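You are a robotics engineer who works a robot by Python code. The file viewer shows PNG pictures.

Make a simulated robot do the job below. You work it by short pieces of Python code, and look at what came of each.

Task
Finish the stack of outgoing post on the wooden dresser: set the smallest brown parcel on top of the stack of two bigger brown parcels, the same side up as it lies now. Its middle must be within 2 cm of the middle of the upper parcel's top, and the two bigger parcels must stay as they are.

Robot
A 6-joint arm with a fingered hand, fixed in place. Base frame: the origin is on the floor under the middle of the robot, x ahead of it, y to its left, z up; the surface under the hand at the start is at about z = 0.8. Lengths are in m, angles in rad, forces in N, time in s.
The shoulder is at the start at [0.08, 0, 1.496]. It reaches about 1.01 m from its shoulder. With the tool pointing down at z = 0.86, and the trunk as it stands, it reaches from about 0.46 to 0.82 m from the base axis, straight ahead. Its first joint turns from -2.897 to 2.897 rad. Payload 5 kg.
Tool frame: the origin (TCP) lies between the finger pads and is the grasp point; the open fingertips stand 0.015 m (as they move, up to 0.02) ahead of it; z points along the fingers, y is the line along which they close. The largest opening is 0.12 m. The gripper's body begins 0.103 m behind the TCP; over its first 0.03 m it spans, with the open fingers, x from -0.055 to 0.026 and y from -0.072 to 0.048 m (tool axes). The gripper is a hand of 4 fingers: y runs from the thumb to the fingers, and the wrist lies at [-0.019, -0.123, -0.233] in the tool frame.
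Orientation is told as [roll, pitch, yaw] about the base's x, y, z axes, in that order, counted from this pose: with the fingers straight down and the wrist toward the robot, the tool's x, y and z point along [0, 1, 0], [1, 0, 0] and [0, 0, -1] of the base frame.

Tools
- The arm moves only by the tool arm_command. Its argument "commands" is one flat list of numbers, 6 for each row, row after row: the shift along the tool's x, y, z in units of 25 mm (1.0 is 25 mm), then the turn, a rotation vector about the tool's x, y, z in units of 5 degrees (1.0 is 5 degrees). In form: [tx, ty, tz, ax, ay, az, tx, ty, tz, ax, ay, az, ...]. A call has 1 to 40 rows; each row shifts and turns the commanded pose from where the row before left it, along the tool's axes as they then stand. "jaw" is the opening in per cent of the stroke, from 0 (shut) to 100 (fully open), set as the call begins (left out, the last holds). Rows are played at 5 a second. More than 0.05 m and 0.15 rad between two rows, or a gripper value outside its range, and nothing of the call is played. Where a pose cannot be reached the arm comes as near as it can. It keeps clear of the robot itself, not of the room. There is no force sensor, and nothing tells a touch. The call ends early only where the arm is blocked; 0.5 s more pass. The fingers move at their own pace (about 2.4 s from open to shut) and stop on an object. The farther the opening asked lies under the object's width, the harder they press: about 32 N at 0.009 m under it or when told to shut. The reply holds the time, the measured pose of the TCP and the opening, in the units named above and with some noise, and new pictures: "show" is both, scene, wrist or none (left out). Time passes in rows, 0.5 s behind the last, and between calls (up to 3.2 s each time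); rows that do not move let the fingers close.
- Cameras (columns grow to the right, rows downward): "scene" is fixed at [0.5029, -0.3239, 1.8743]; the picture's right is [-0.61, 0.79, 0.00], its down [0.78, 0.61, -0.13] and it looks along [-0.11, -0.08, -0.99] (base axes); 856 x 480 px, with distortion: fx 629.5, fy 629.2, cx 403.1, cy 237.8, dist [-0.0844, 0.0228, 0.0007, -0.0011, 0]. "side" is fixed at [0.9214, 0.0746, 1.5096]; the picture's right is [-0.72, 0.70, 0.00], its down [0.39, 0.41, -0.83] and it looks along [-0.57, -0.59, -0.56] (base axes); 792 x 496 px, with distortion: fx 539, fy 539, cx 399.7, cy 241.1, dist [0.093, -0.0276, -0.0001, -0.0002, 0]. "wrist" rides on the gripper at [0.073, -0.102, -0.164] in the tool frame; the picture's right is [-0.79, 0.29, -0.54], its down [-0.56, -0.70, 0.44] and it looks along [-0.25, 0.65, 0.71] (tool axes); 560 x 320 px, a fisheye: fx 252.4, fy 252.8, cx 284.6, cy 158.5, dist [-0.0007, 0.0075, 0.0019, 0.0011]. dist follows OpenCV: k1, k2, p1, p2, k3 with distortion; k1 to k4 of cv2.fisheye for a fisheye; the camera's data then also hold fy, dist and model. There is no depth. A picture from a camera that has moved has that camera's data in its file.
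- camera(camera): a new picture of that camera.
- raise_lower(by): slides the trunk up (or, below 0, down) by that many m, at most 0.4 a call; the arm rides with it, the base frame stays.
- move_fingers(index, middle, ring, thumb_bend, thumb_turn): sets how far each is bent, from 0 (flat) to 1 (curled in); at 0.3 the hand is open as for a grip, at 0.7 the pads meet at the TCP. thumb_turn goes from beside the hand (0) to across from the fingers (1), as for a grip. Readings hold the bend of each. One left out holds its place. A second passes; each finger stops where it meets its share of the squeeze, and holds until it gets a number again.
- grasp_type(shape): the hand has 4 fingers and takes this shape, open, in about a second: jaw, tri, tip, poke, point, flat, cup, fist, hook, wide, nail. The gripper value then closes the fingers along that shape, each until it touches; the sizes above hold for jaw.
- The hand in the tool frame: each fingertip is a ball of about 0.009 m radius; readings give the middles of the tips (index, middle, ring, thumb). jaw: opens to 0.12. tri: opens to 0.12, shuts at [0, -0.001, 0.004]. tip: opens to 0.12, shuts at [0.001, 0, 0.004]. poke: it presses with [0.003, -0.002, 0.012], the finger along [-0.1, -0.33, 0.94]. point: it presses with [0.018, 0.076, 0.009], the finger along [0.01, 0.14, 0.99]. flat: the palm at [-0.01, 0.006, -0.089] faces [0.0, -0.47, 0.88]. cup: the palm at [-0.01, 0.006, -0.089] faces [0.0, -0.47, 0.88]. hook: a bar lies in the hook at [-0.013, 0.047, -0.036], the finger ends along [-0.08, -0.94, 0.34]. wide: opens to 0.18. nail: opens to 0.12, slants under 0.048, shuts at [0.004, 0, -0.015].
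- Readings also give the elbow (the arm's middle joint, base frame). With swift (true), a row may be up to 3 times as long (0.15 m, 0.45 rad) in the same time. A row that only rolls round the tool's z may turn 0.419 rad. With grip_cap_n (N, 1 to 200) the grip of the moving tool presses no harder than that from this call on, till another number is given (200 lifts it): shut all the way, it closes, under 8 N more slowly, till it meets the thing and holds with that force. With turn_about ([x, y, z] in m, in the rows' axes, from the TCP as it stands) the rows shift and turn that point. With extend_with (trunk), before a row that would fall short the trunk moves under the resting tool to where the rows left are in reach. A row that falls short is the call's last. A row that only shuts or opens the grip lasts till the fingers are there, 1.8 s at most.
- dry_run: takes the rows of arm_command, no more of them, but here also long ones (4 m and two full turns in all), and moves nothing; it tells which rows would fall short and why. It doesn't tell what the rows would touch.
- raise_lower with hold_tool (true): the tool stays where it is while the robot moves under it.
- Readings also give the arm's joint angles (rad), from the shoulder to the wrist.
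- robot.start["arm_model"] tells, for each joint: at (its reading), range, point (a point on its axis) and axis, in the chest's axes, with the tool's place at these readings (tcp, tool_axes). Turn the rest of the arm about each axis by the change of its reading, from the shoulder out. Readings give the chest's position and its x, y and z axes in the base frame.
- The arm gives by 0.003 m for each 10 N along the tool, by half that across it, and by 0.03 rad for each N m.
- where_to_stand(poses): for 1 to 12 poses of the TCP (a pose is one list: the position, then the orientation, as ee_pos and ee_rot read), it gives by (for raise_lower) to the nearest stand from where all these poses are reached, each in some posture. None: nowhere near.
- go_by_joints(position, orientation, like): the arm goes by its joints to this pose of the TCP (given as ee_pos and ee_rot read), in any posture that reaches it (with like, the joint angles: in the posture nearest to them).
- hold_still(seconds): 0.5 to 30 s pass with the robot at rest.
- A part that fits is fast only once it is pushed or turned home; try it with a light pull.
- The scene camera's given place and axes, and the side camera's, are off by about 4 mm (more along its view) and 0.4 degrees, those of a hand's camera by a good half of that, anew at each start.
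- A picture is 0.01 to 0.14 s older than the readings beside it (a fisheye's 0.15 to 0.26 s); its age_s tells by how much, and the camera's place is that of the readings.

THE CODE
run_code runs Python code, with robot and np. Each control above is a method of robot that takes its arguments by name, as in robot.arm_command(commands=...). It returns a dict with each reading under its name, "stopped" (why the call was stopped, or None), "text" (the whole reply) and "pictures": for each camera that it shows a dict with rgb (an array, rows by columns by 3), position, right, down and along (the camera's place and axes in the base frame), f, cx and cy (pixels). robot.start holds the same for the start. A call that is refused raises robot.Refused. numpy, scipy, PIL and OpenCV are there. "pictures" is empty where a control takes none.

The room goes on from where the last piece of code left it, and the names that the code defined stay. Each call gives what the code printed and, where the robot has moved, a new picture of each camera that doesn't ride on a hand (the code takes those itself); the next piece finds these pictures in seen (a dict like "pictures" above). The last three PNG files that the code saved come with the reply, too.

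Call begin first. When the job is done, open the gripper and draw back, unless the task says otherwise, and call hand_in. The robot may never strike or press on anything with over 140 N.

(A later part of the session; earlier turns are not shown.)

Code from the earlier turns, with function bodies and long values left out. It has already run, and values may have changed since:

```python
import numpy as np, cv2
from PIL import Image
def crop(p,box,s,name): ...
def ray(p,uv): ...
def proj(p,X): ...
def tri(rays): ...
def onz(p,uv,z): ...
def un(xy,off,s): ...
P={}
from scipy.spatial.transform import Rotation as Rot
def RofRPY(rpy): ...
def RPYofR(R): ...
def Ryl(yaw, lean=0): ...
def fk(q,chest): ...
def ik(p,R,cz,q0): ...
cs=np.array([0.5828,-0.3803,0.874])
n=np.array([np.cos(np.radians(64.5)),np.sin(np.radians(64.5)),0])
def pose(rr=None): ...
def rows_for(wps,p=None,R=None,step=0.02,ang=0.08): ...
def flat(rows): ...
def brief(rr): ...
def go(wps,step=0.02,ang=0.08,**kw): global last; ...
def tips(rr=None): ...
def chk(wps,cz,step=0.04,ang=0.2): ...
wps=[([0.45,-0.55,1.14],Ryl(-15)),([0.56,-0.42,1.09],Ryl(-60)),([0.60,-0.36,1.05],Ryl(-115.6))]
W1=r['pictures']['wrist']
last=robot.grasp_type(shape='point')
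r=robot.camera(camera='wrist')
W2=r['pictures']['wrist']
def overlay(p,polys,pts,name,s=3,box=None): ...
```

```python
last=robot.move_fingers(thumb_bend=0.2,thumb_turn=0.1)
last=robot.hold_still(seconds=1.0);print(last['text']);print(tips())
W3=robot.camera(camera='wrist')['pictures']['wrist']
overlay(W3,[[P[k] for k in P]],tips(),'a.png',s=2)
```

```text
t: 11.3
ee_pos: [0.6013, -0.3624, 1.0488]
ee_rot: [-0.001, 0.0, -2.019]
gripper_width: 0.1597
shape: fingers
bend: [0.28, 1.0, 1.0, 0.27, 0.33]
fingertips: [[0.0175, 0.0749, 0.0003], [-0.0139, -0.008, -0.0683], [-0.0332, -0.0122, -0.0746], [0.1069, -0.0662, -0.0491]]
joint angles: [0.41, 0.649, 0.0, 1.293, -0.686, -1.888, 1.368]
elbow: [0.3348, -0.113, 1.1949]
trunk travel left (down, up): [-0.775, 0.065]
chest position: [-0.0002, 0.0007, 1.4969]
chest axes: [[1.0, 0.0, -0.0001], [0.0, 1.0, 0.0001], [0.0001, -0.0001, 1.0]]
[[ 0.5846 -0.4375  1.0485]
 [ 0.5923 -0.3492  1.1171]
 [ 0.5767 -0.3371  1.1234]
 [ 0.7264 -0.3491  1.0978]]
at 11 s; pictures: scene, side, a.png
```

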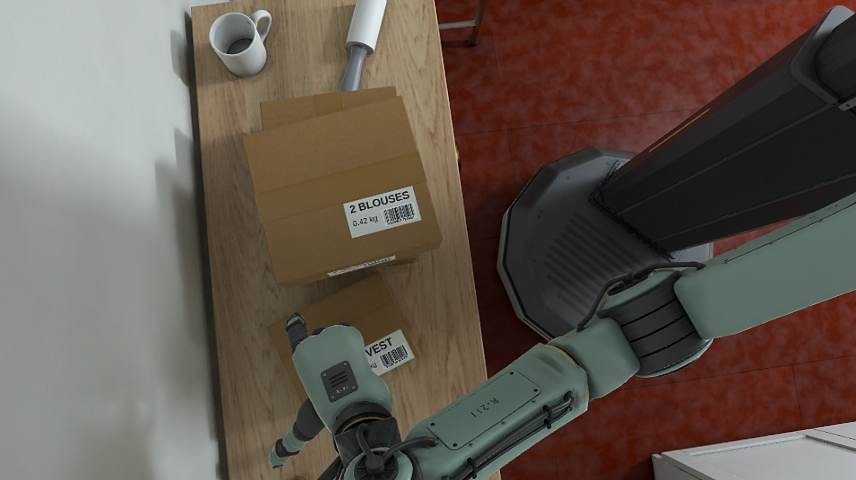

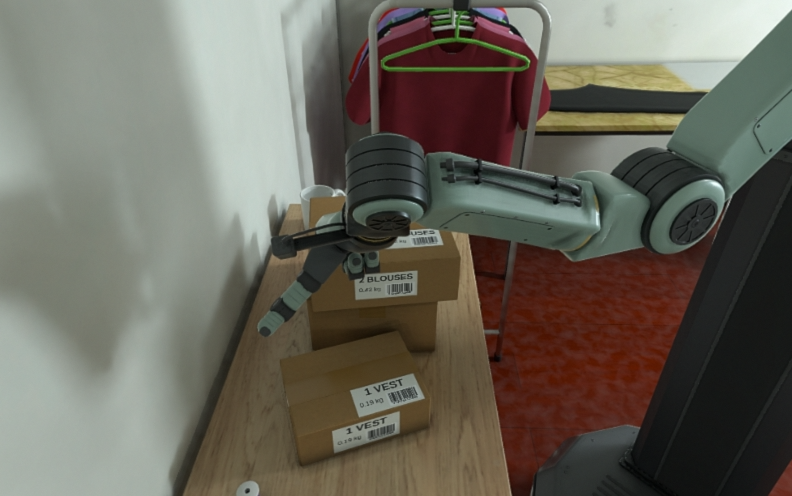

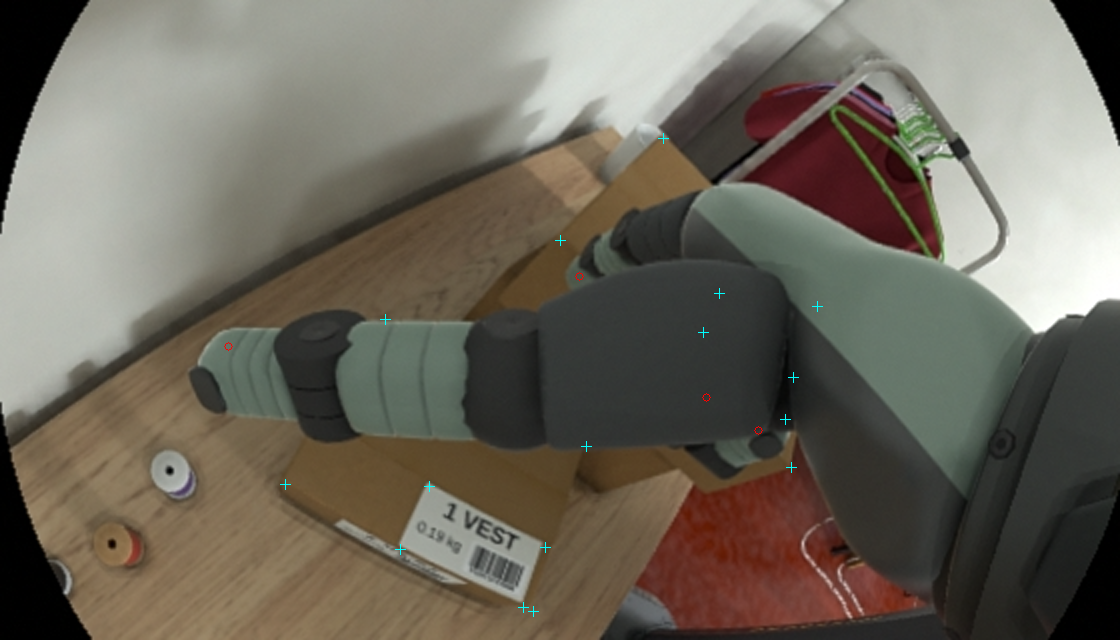

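```python
last=robot.move_fingers(thumb_bend=0.3,thumb_turn=0.4);brief(last);print(last['fingertips'])
e=np.array([n[1],-n[0],0])   # along the long side toward the wall
Rh=Ryl(-115.5,5)
tipT=np.array(last['fingertips'][0])
def tipat(s,z,a=0.004):
    X=cs+n*s+e*a;X[2]=z;return (X-Rh@tipT,Rh)
go([tipat(-0.05,1.03),tipat(-0.055,0.93)],step=0.015)
go([tipat(-0.068,0.896)],step=0.008)
print(tips(),[( (t-cs)@n,(t-cs)@e) for t in tips()[:1]])
W3=robot.camera(camera='wrist')['pictures']['wrist']
overlay(W3,[[P[k] for k in P]],tips(),'a.png',s=2)
overlay(robot.camera(camera='scene')['pictures']['scene'],[[P[k] for k in P]],tips(),'b.png',s=5,box=(240,230,450,430))
overlay(robot.camera(camera='side')['pictures']['side'],[[P[k] for k in P]],tips(),'c.png',s=4,box=(240,230,490,480))
```

```text
stopped None | t 12.2 pos [0.6013, -0.3624, 1.0487] rot [  -0.1    0.  -115.7] w 0.1477 bend [0.28, 1.0, 1.0, 0.3, 0.4] q [0.41, 0.649, 0.0, 1.293, -0.686, -1.888, 1.368] chest 1.4969
[[0.0175, 0.0749, 0.0003], [-0.0139, -0.008, -0.0683], [-0.0332, -0.0122, -0.0746], [0.0992, -0.0614, -0.0361]]
stopped None | t 15.0 pos [0.578, -0.3541, 0.924] rot [   0.    -4.8 -115.7] w 0.1477 bend [0.28, 1.0, 1.0, 0.3, 0.4] q [0.382, 0.541, 0.0, 1.08, -0.733, -1.653, 1.587] chest 1.4969
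stopped None | t 17.0 pos [0.5743, -0.3712, 0.8899] rot [   0.3   -5.1 -115.3] w 0.1477 bend [0.28, 1.0, 1.0, 0.3, 0.4] q [0.408, 0.555, 0.0, 0.956, -0.735, -1.543, 1.637] chest 1.4969
[[ 0.5583 -0.4461  0.8964]
 [ 0.5674 -0.3524  0.9571]
 [ 0.5519 -0.3399  0.9629]
 [ 0.6913 -0.3552  0.921 ]] [(np.float64(-0.06999867659840106), np.float64(0.00619941317643458))]
at 17 s; pictures: scene, side, a.png, b.png, c.png
```

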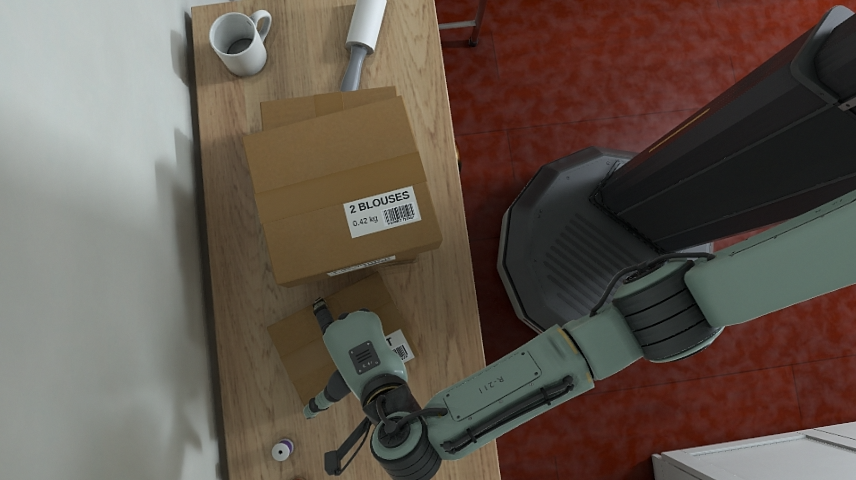

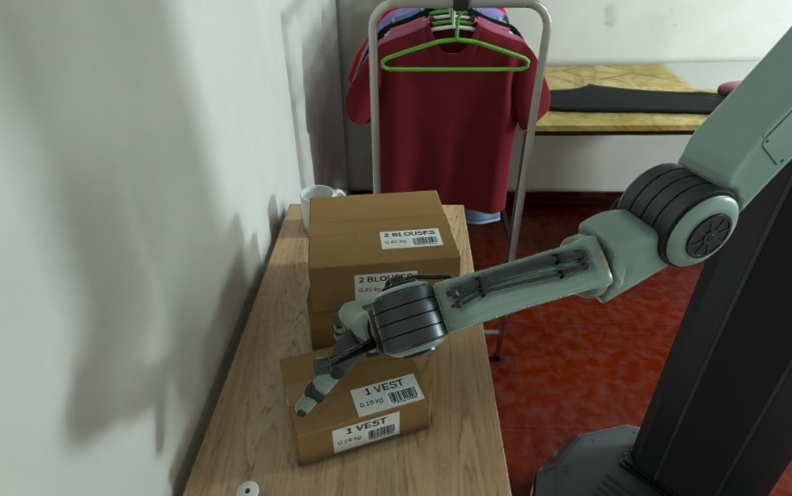

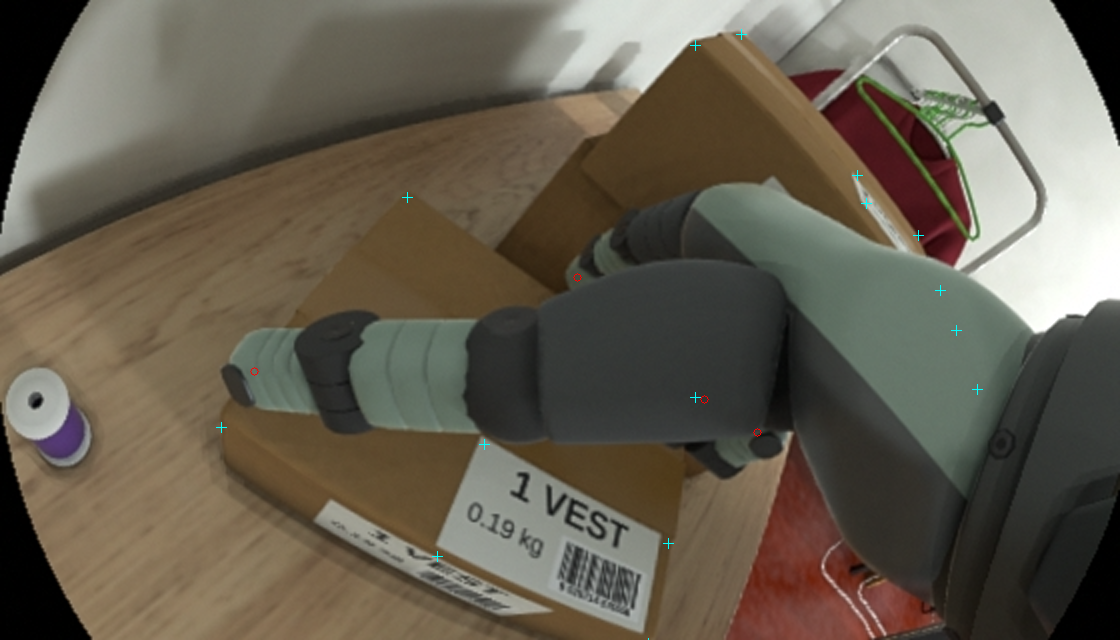

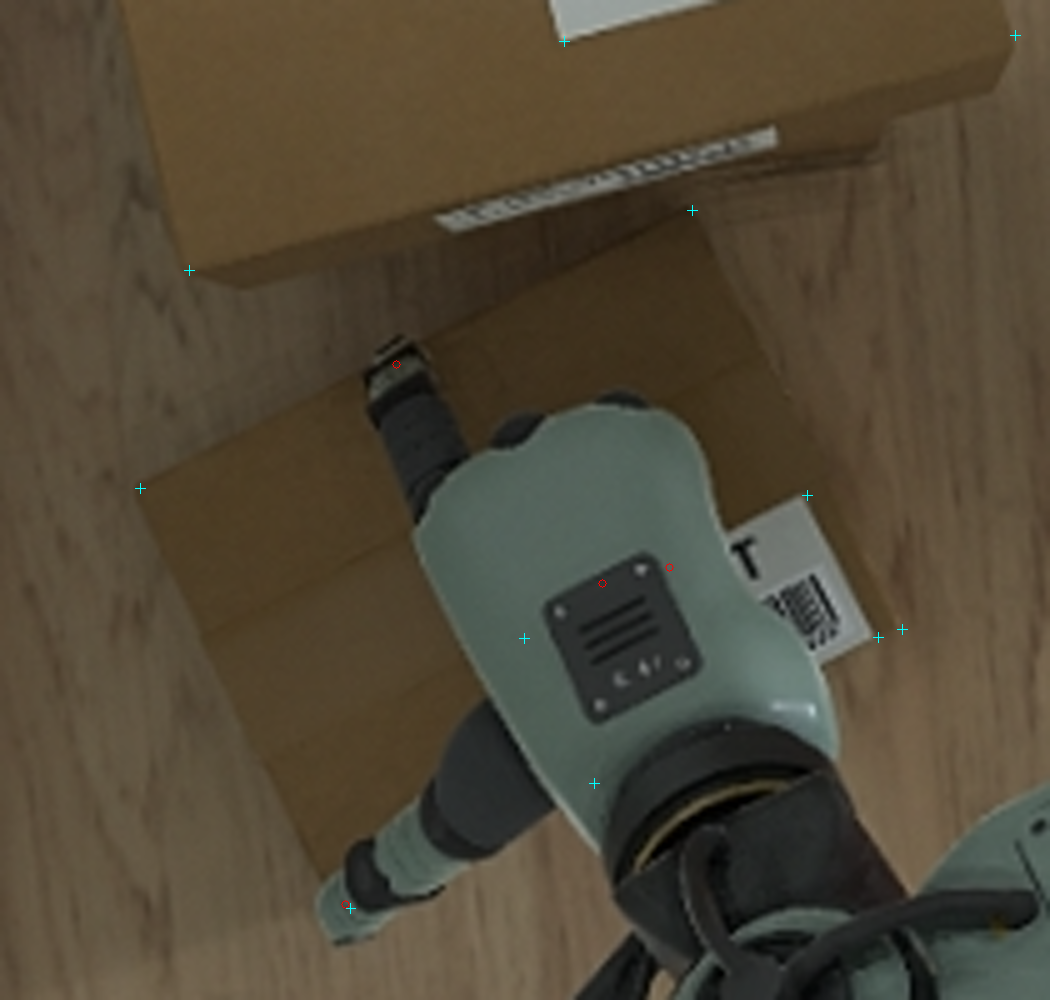

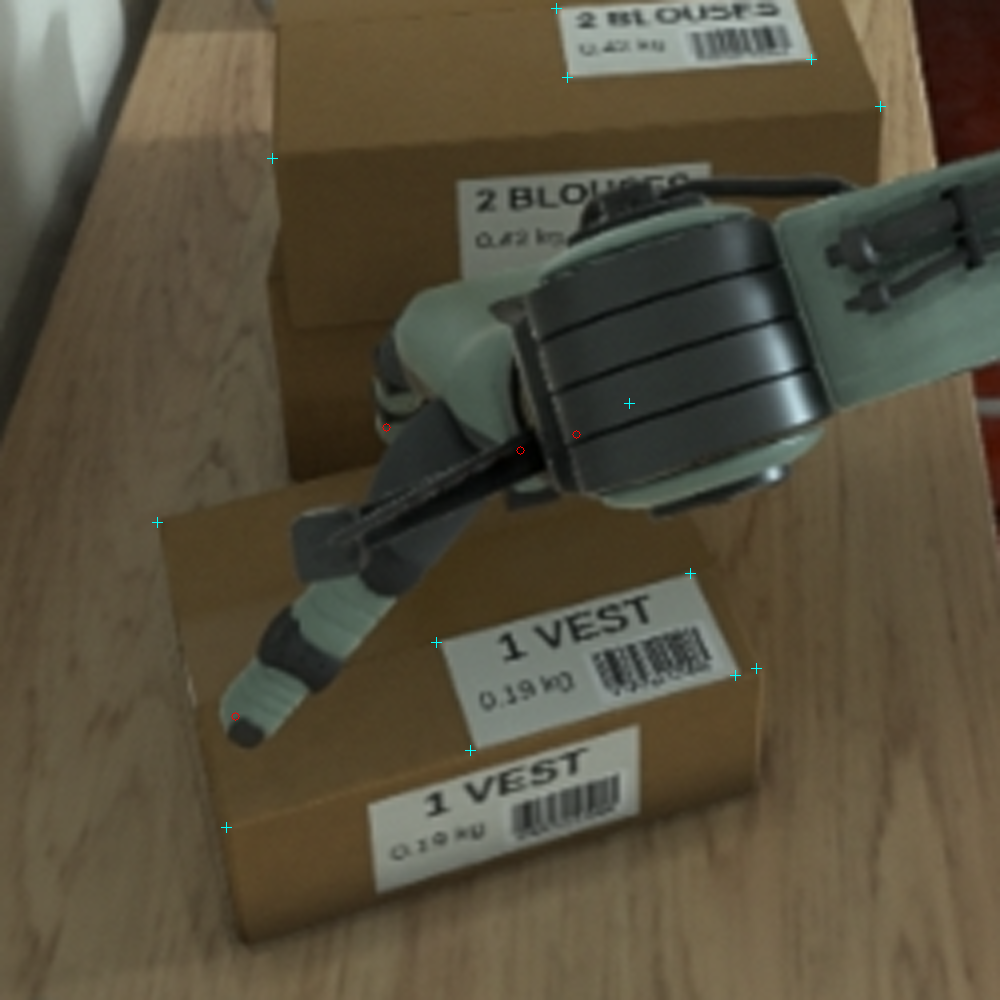

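```python
last=robot.move_fingers(thumb_bend=0.2,thumb_turn=0.2);brief(last)
def rel(): 
    t=tips();print('tips s,a,z',np.c_[(t-cs)@n,(t-cs)@e,t[:,2]].round(4).tolist())
def settle(s=0.6):
    global last
    last=robot.hold_still(seconds=s)
rel()
go([tipat(-0.0865,0.893,0.003)],step=0.005);settle();rel()
go([tipat(-0.0875,0.866,0.003)],step=0.005);settle();brief(last);rel()
def views(polys=None,bs=(240,230,450,430),bd=(240,230,490,480)):
    global W,SC,SD
    polys=polys if polys is not None else [[P[k] for k in P]]
    W=robot.camera(camera='wrist')['pictures']['wrist'];SC=robot.camera(camera='scene')['pictures']['scene'];SD=robot.camera(camera='side')['pictures']['side']
    overlay(W,polys,tips(),'a.png',s=2)
    overlay(SC,polys,tips(),'b.png',s=4,box=bs)
    overlay(SD,polys,tips(),'c.png',s=4,box=bd)
views()
```

```text
stopped None | t 17.9 pos [0.5742, -0.3711, 0.89] rot [   0.3   -5.1 -115.3] w 0.1658 bend [0.28, 1.0, 1.0, 0.23, 0.26] q [0.408, 0.555, 0.0, 0.956, -0.735, -1.543, 1.637] chest 1.4969
tips s,a,z [[-0.07, 0.0061, 0.8965], [0.0186, -0.0261, 0.9572], [0.0232, -0.0454, 0.963], [0.0691, 0.1063, 0.9537]]
stopped None | t 19.2 pos [0.5656, -0.3842, 0.8861] rot [  -0.3   -5.2 -115.6] w 0.1657 bend [0.28, 1.0, 1.0, 0.35, 0.25] q [0.435, 0.559, 0.0, 0.939, -0.737, -1.527, 1.627] chest 1.4969
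tips s,a,z [[-0.0858, 0.0034, 0.8925], [0.0031, -0.0275, 0.9535], [0.0079, -0.0468, 0.9594], [0.0517, 0.106, 0.9476]]
stopped None | t 21.7 pos [0.5632, -0.385, 0.8605] rot [  -0.1   -5.  -115.2] w 0.1663 bend [0.27, 1.0, 1.0, 0.35, 0.25] q [0.438, 0.572, 0.0, 0.836, -0.738, -1.454, 1.682] chest 1.4969
stopped None | t 22.3 pos [0.5633, -0.3849, 0.8603] rot [  -0.1   -5.  -115.2] w 0.1663 bend [0.27, 1.0, 1.0, 0.35, 0.25] q [0.438, 0.572, 0.0, 0.836, -0.74, -1.454, 1.682] chest 1.4969
tips s,a,z [[-0.0883, 0.0012, 0.8665], [0.0014, -0.0295, 0.9276], [0.006, -0.0488, 0.9336], [0.0509, 0.1036, 0.9225]]
at 22 s; pictures: scene, side, a.png, b.png, c.png
```

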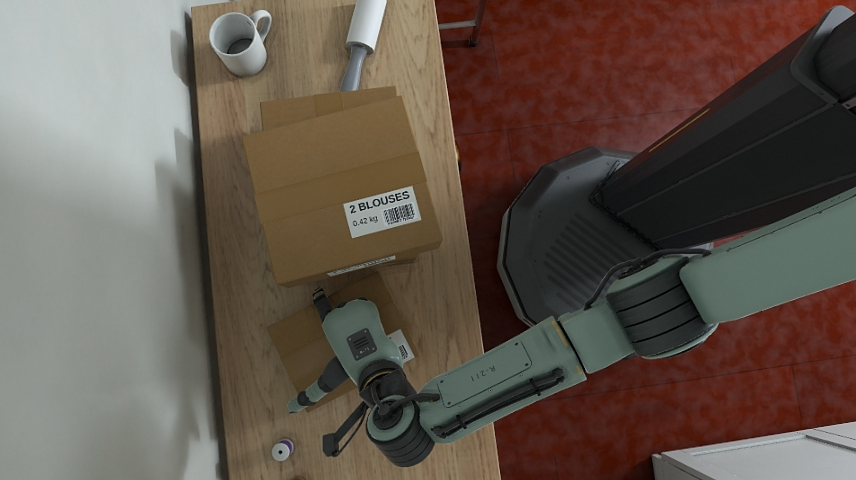

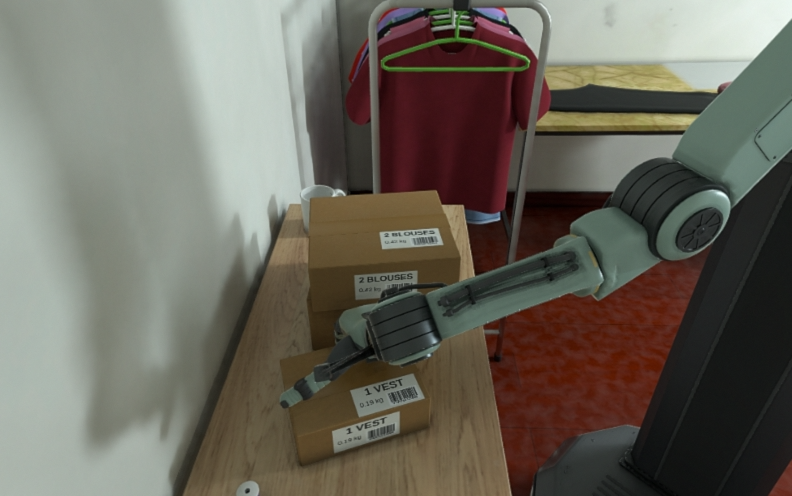

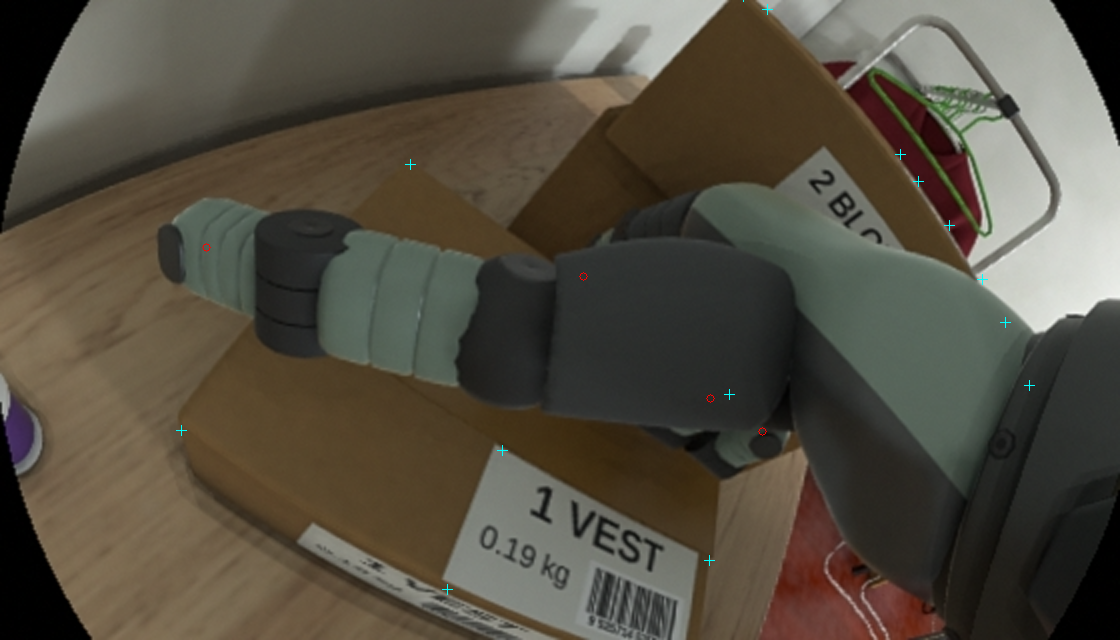

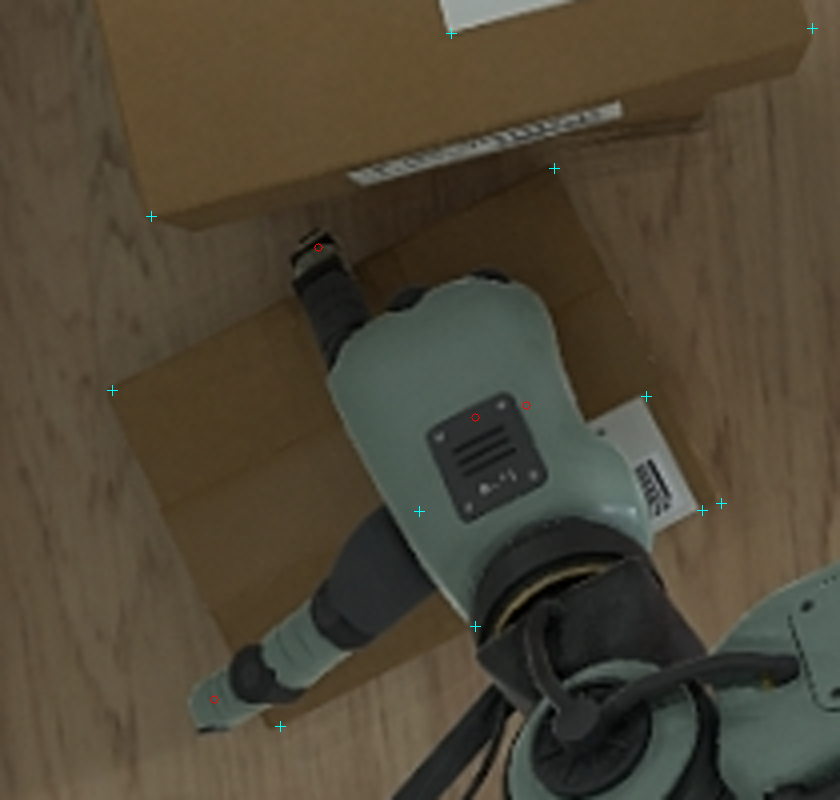

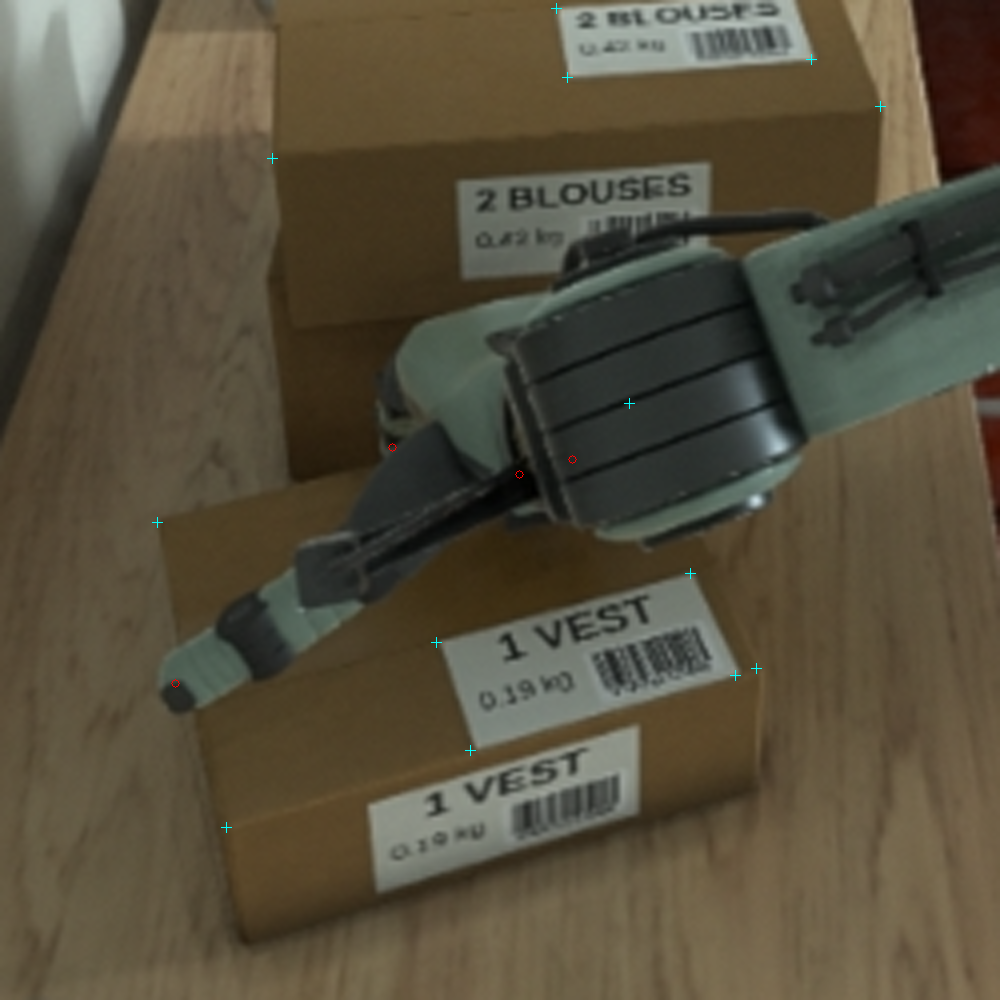

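```python
go([tipat(-0.087,0.863,0.001),tipat(-0.05,0.863,0.001)],step=0.004);settle();brief(last);rel()
views()
```

```text
stopped None | t 24.7 pos [0.5793, -0.3536, 0.8575] rot [  -0.1   -5.  -115.9] w 0.1663 bend [0.27, 1.0, 1.0, 0.35, 0.24] q [0.375, 0.588, 0.0, 0.796, -0.735, -1.484, 1.751] chest 1.4969
stopped None | t 25.3 pos [0.5794, -0.3537, 0.8575] rot [  -0.1   -5.  -115.9] w 0.1663 bend [0.27, 1.0, 1.0, 0.35, 0.24] q [0.377, 0.588, 0.0, 0.796, -0.735, -1.484, 1.751] chest 1.4969
tips s,a,z [[-0.0534, 0.0015, 0.8636], [0.0365, -0.0283, 0.9249], [0.0414, -0.0475, 0.9308], [0.0847, 0.1054, 0.9198]]
at 25 s; pictures: scene, side, a.png, b.png, c.png
```

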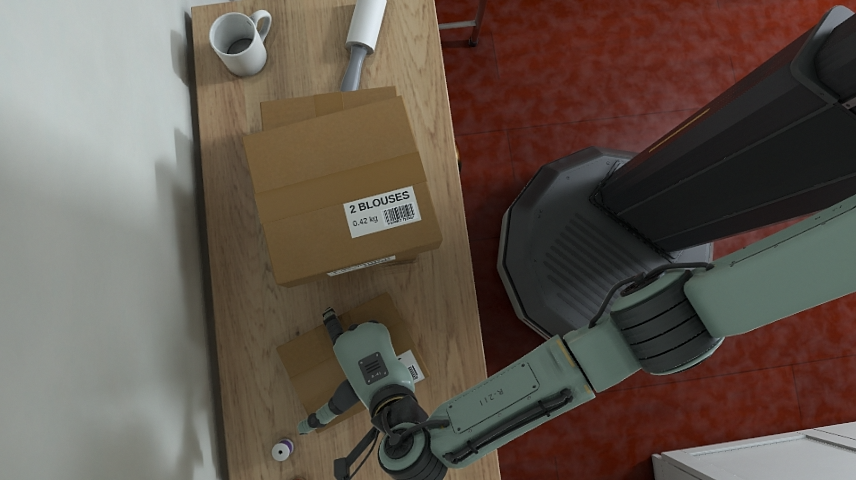

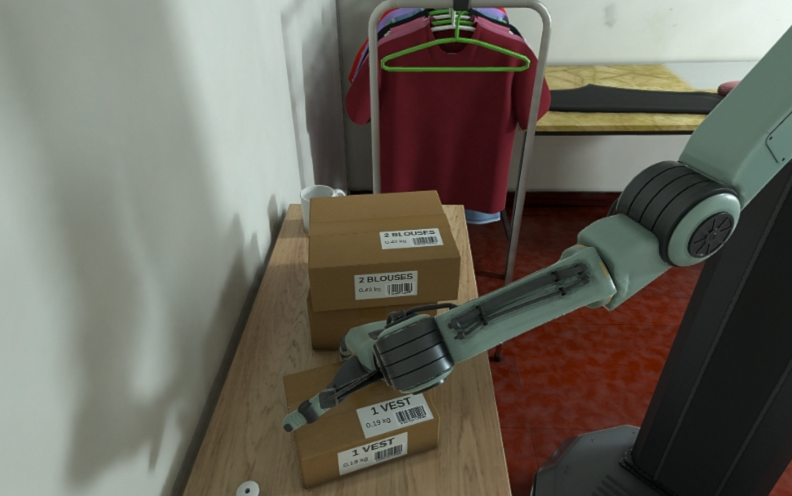

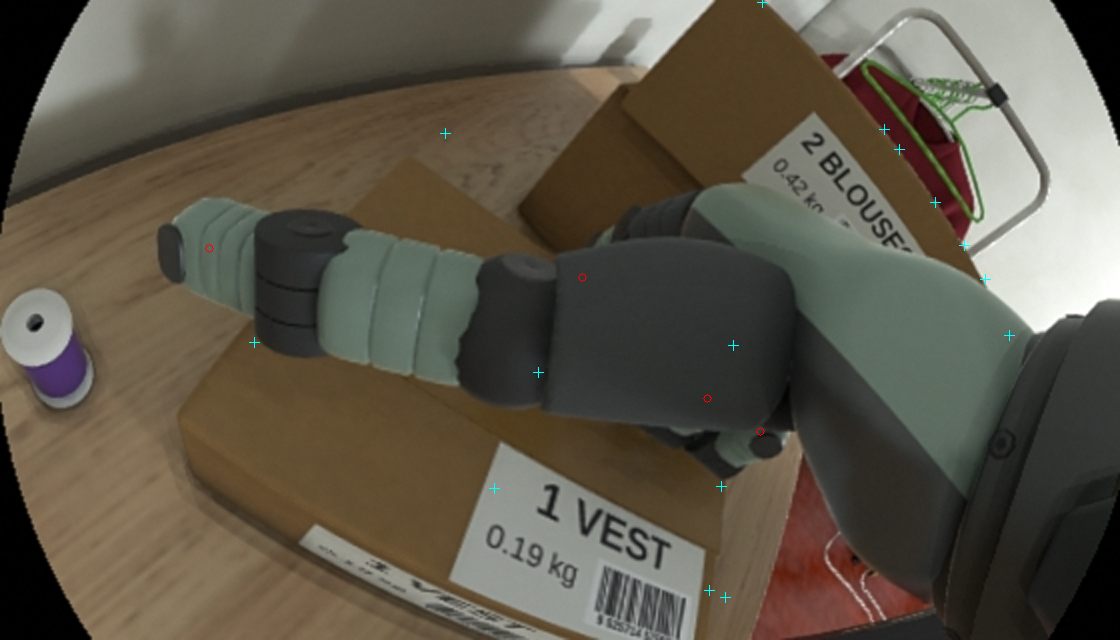

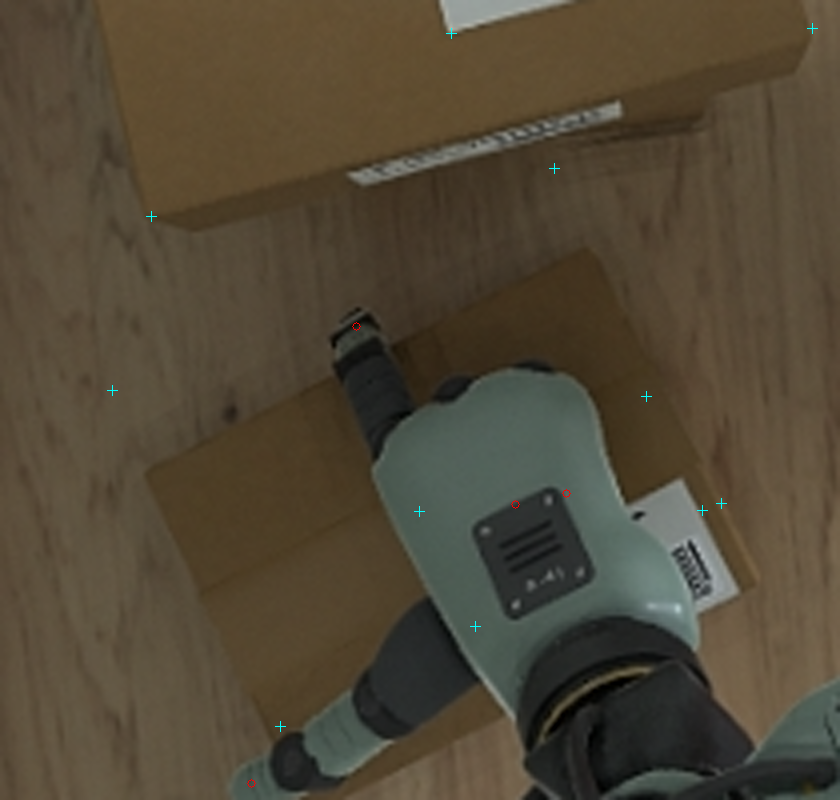

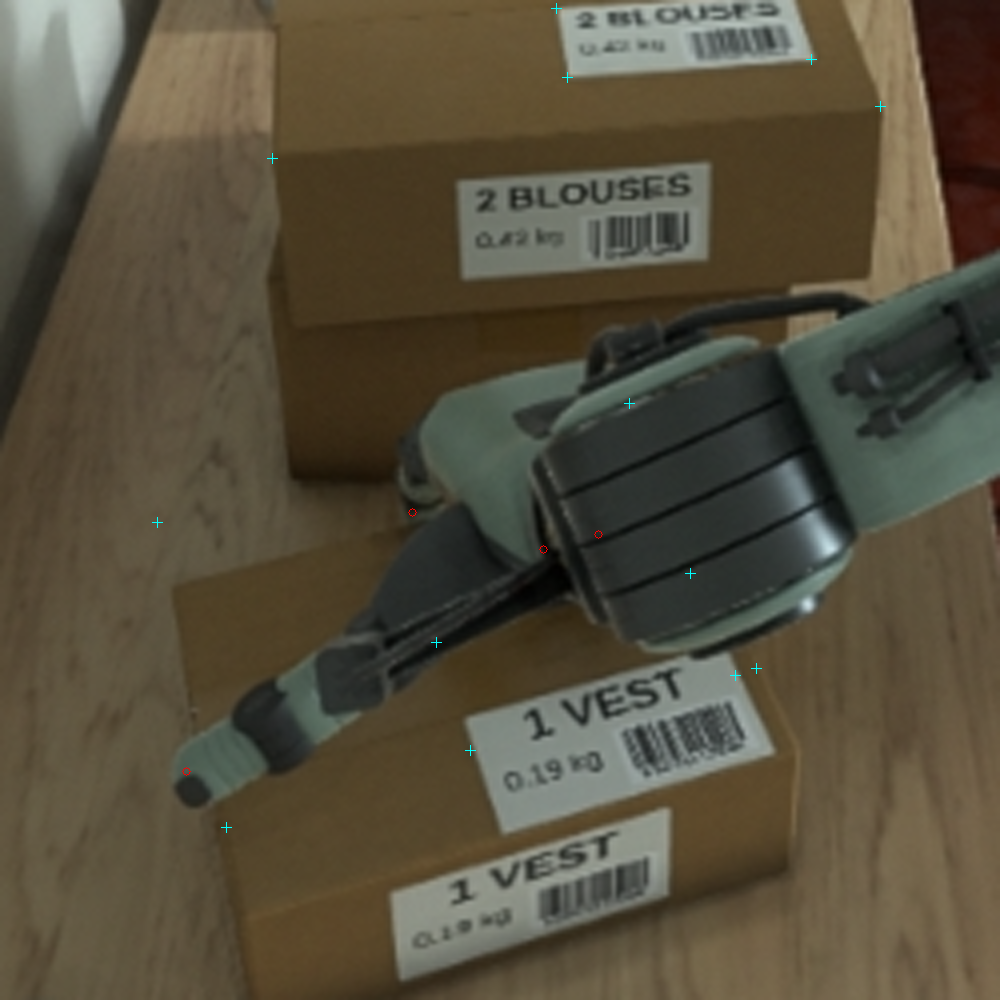

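```python
go([tipat(-0.040,0.863,0.001)],step=0.004);settle();rel()
go([tipat(-0.048,0.866,0.001),tipat(-0.048,0.90,0.001)],step=0.006)
c2=cs+n*0.047
go([(np.r_[c2[:2]+n[:2]*0.01,0.98],Ryl(-115.5))],step=0.015);settle()
last=robot.grasp_type(shape='wide');settle(1.5);print(last['text'])
P2={k:P[k]+n*0.047 for k in ['E','F','G','H','m1','m2','m3','m4']}
views([list(P2.values()),[P[k] for k in 'ABCD']],bs=(240,250,470,480),bd=(240,240,490,496))
```

```text
stopped None | t 26.4 pos [0.5829, -0.3402, 0.8555] rot [   0.1   -5.1 -115.3] w 0.1663 bend [0.27, 1.0, 1.0, 0.35, 0.24] q [0.356, 0.576, 0.0, 0.817, -0.733, -1.497, 1.756] chest 1.4969
tips s,a,z [[-0.0396, -0.0005, 0.8618], [0.0502, -0.0313, 0.9228], [0.0549, -0.0507, 0.9287], [0.099, 0.1016, 0.9198]]
stopped None | t 29.0 pos [0.5779, -0.3499, 0.8928] rot [   0.    -5.  -115.3] w 0.1658 bend [0.28, 1.0, 1.0, 0.35, 0.24] q [0.372, 0.546, 0.0, 0.983, -0.731, -1.587, 1.651] chest 1.4969
stopped None | t 30.9 pos [0.6083, -0.3291, 0.9799] rot [   0.2    0.  -115.7] w 0.1658 bend [0.28, 1.0, 1.0, 0.35, 0.24] q [0.356, 0.597, 0.0, 1.183, -0.661, -1.789, 1.518] chest 1.4969
t: 33.9
ee_pos: [0.6084, -0.3293, 0.9801]
ee_rot: [0.003, -0.002, -2.019]
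gripper_width: 0.1788
shape: wide
bend: [0.14, 0.16, 0.13, 0.0, 1.0]
fingertips: [[0.0076, 0.098, -0.0188], [-0.0136, 0.0989, -0.0175], [-0.0358, 0.099, -0.0229], [-0.0002, -0.1, -0.0193]]
joint angles: [0.358, 0.597, 0.0, 1.183, -0.661, -1.789, 1.518]
elbow: [0.3262, -0.0915, 1.1821]
trunk travel left (down, up): [-0.775, 0.065]
chest position: [-0.0002, 0.0008, 1.4969]
chest axes: [[1.0, 0.0, -0.0001], [0.0, 1.0, 0.0001], [0.0001, -0.0001, 1.0]]
at 34 s; pictures: scene, side, a.png, b.png, c.png
```

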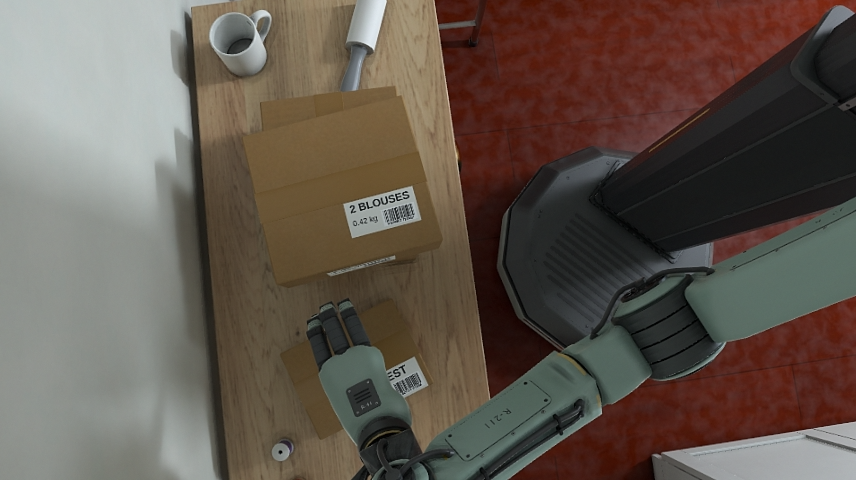

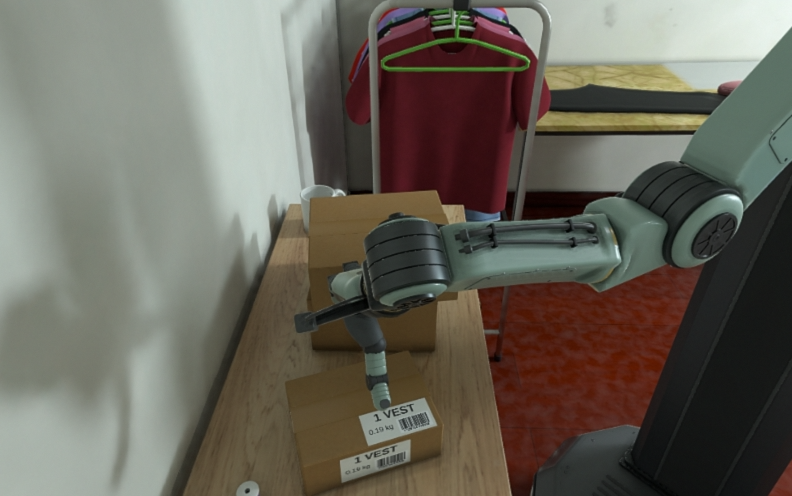

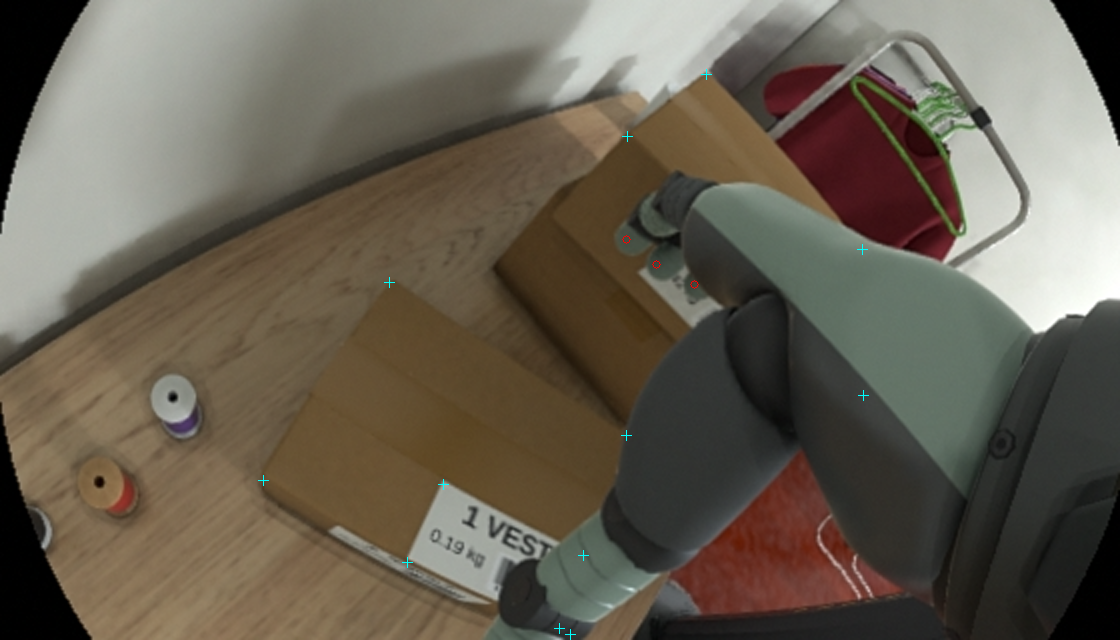

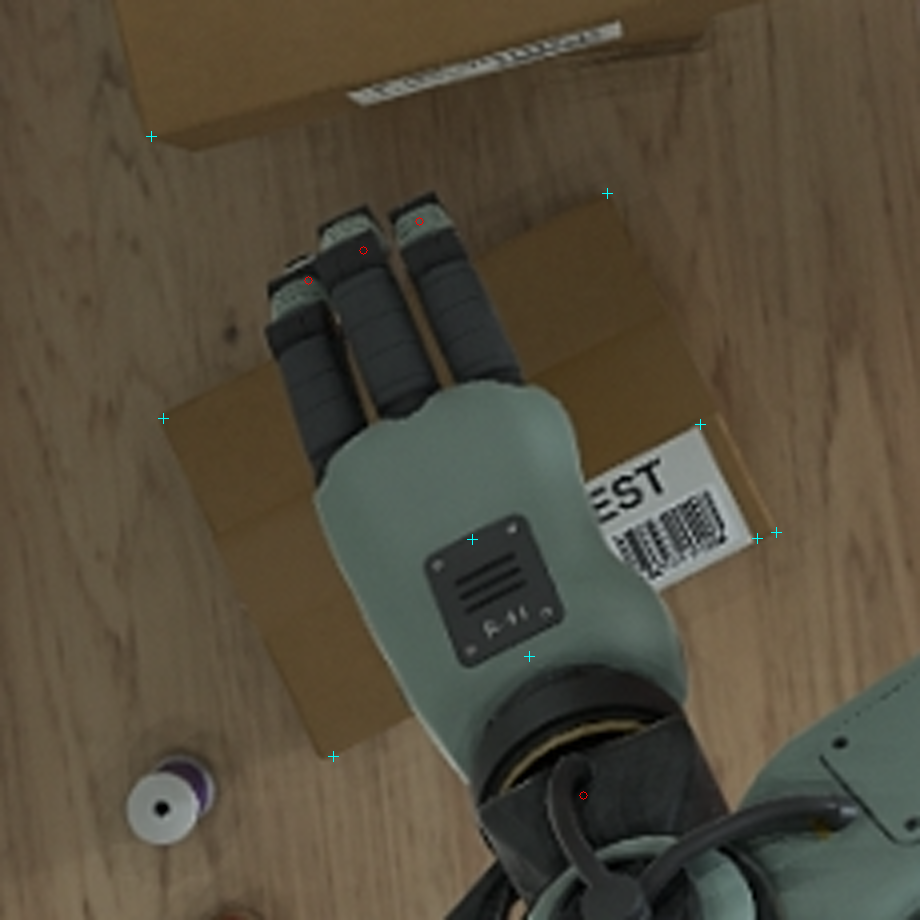

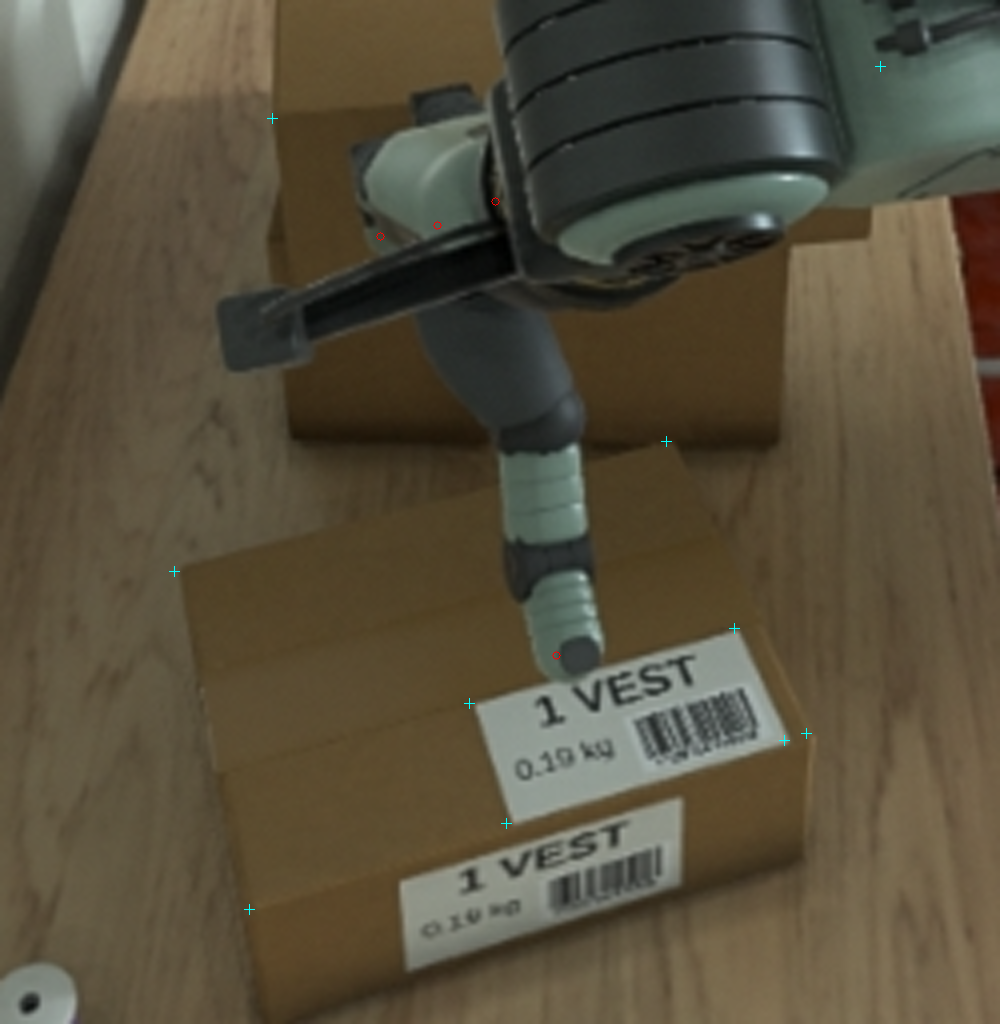

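```python
p,R=pose()
for nm,w,s_ in (('IP',(535,603),(548,562)),('MCP',(650,528),(540,425))):
    X,er=tri([ray(W,un(w,(0,0),2)),ray(SD,un(s_,(240,240),4))]);print(nm,R.T@(X-p),np.round(er,4))
    o,d=ray(SD,un(s_,(240,240),4));o=R.T@(o-p);d=R.T@d;print('  on x=0.005 plane',o+d*(0.005-o[0])/d[0])
last=robot.arm_command(commands=[0]*6*5,jaw=81);settle();print(last['text'])
views([list(P2.values())],bs=(240,250,470,480),bd=(240,240,490,496))
```

```text
IP [-0.0033 -0.0759 -0.0284] [0.0024 0.0024]
  on x=0.005 plane [ 0.005  -0.113  -0.0745]
MCP [-0.0101 -0.0515 -0.0612] [0.0004 0.0004]
  on x=0.005 plane [ 0.005  -0.1089 -0.1219]
t: 36.8
ee_pos: [0.6083, -0.3293, 0.9801]
ee_rot: [0.003, -0.002, -2.019]
gripper_width: 0.1455
shape: wide
bend: [0.25, 0.25, 0.23, 0.0, 1.0]
fingertips: [[0.0076, 0.0821, -0.0039], [-0.0147, 0.0823, -0.0036], [-0.035, 0.0835, -0.0066], [-0.0004, -0.0832, -0.005]]
joint angles: [0.358, 0.597, 0.0, 1.183, -0.661, -1.789, 1.518]
elbow: [0.3262, -0.0915, 1.1821]
trunk travel left (down, up): [-0.775, 0.065]
chest position: [-0.0002, 0.0008, 1.4969]
chest axes: [[1.0, 0.0, -0.0001], [0.0, 1.0, 0.0001], [0.0001, -0.0001, 1.0]]
at 37 s; pictures: scene, side, a.png, b.png, c.png
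```

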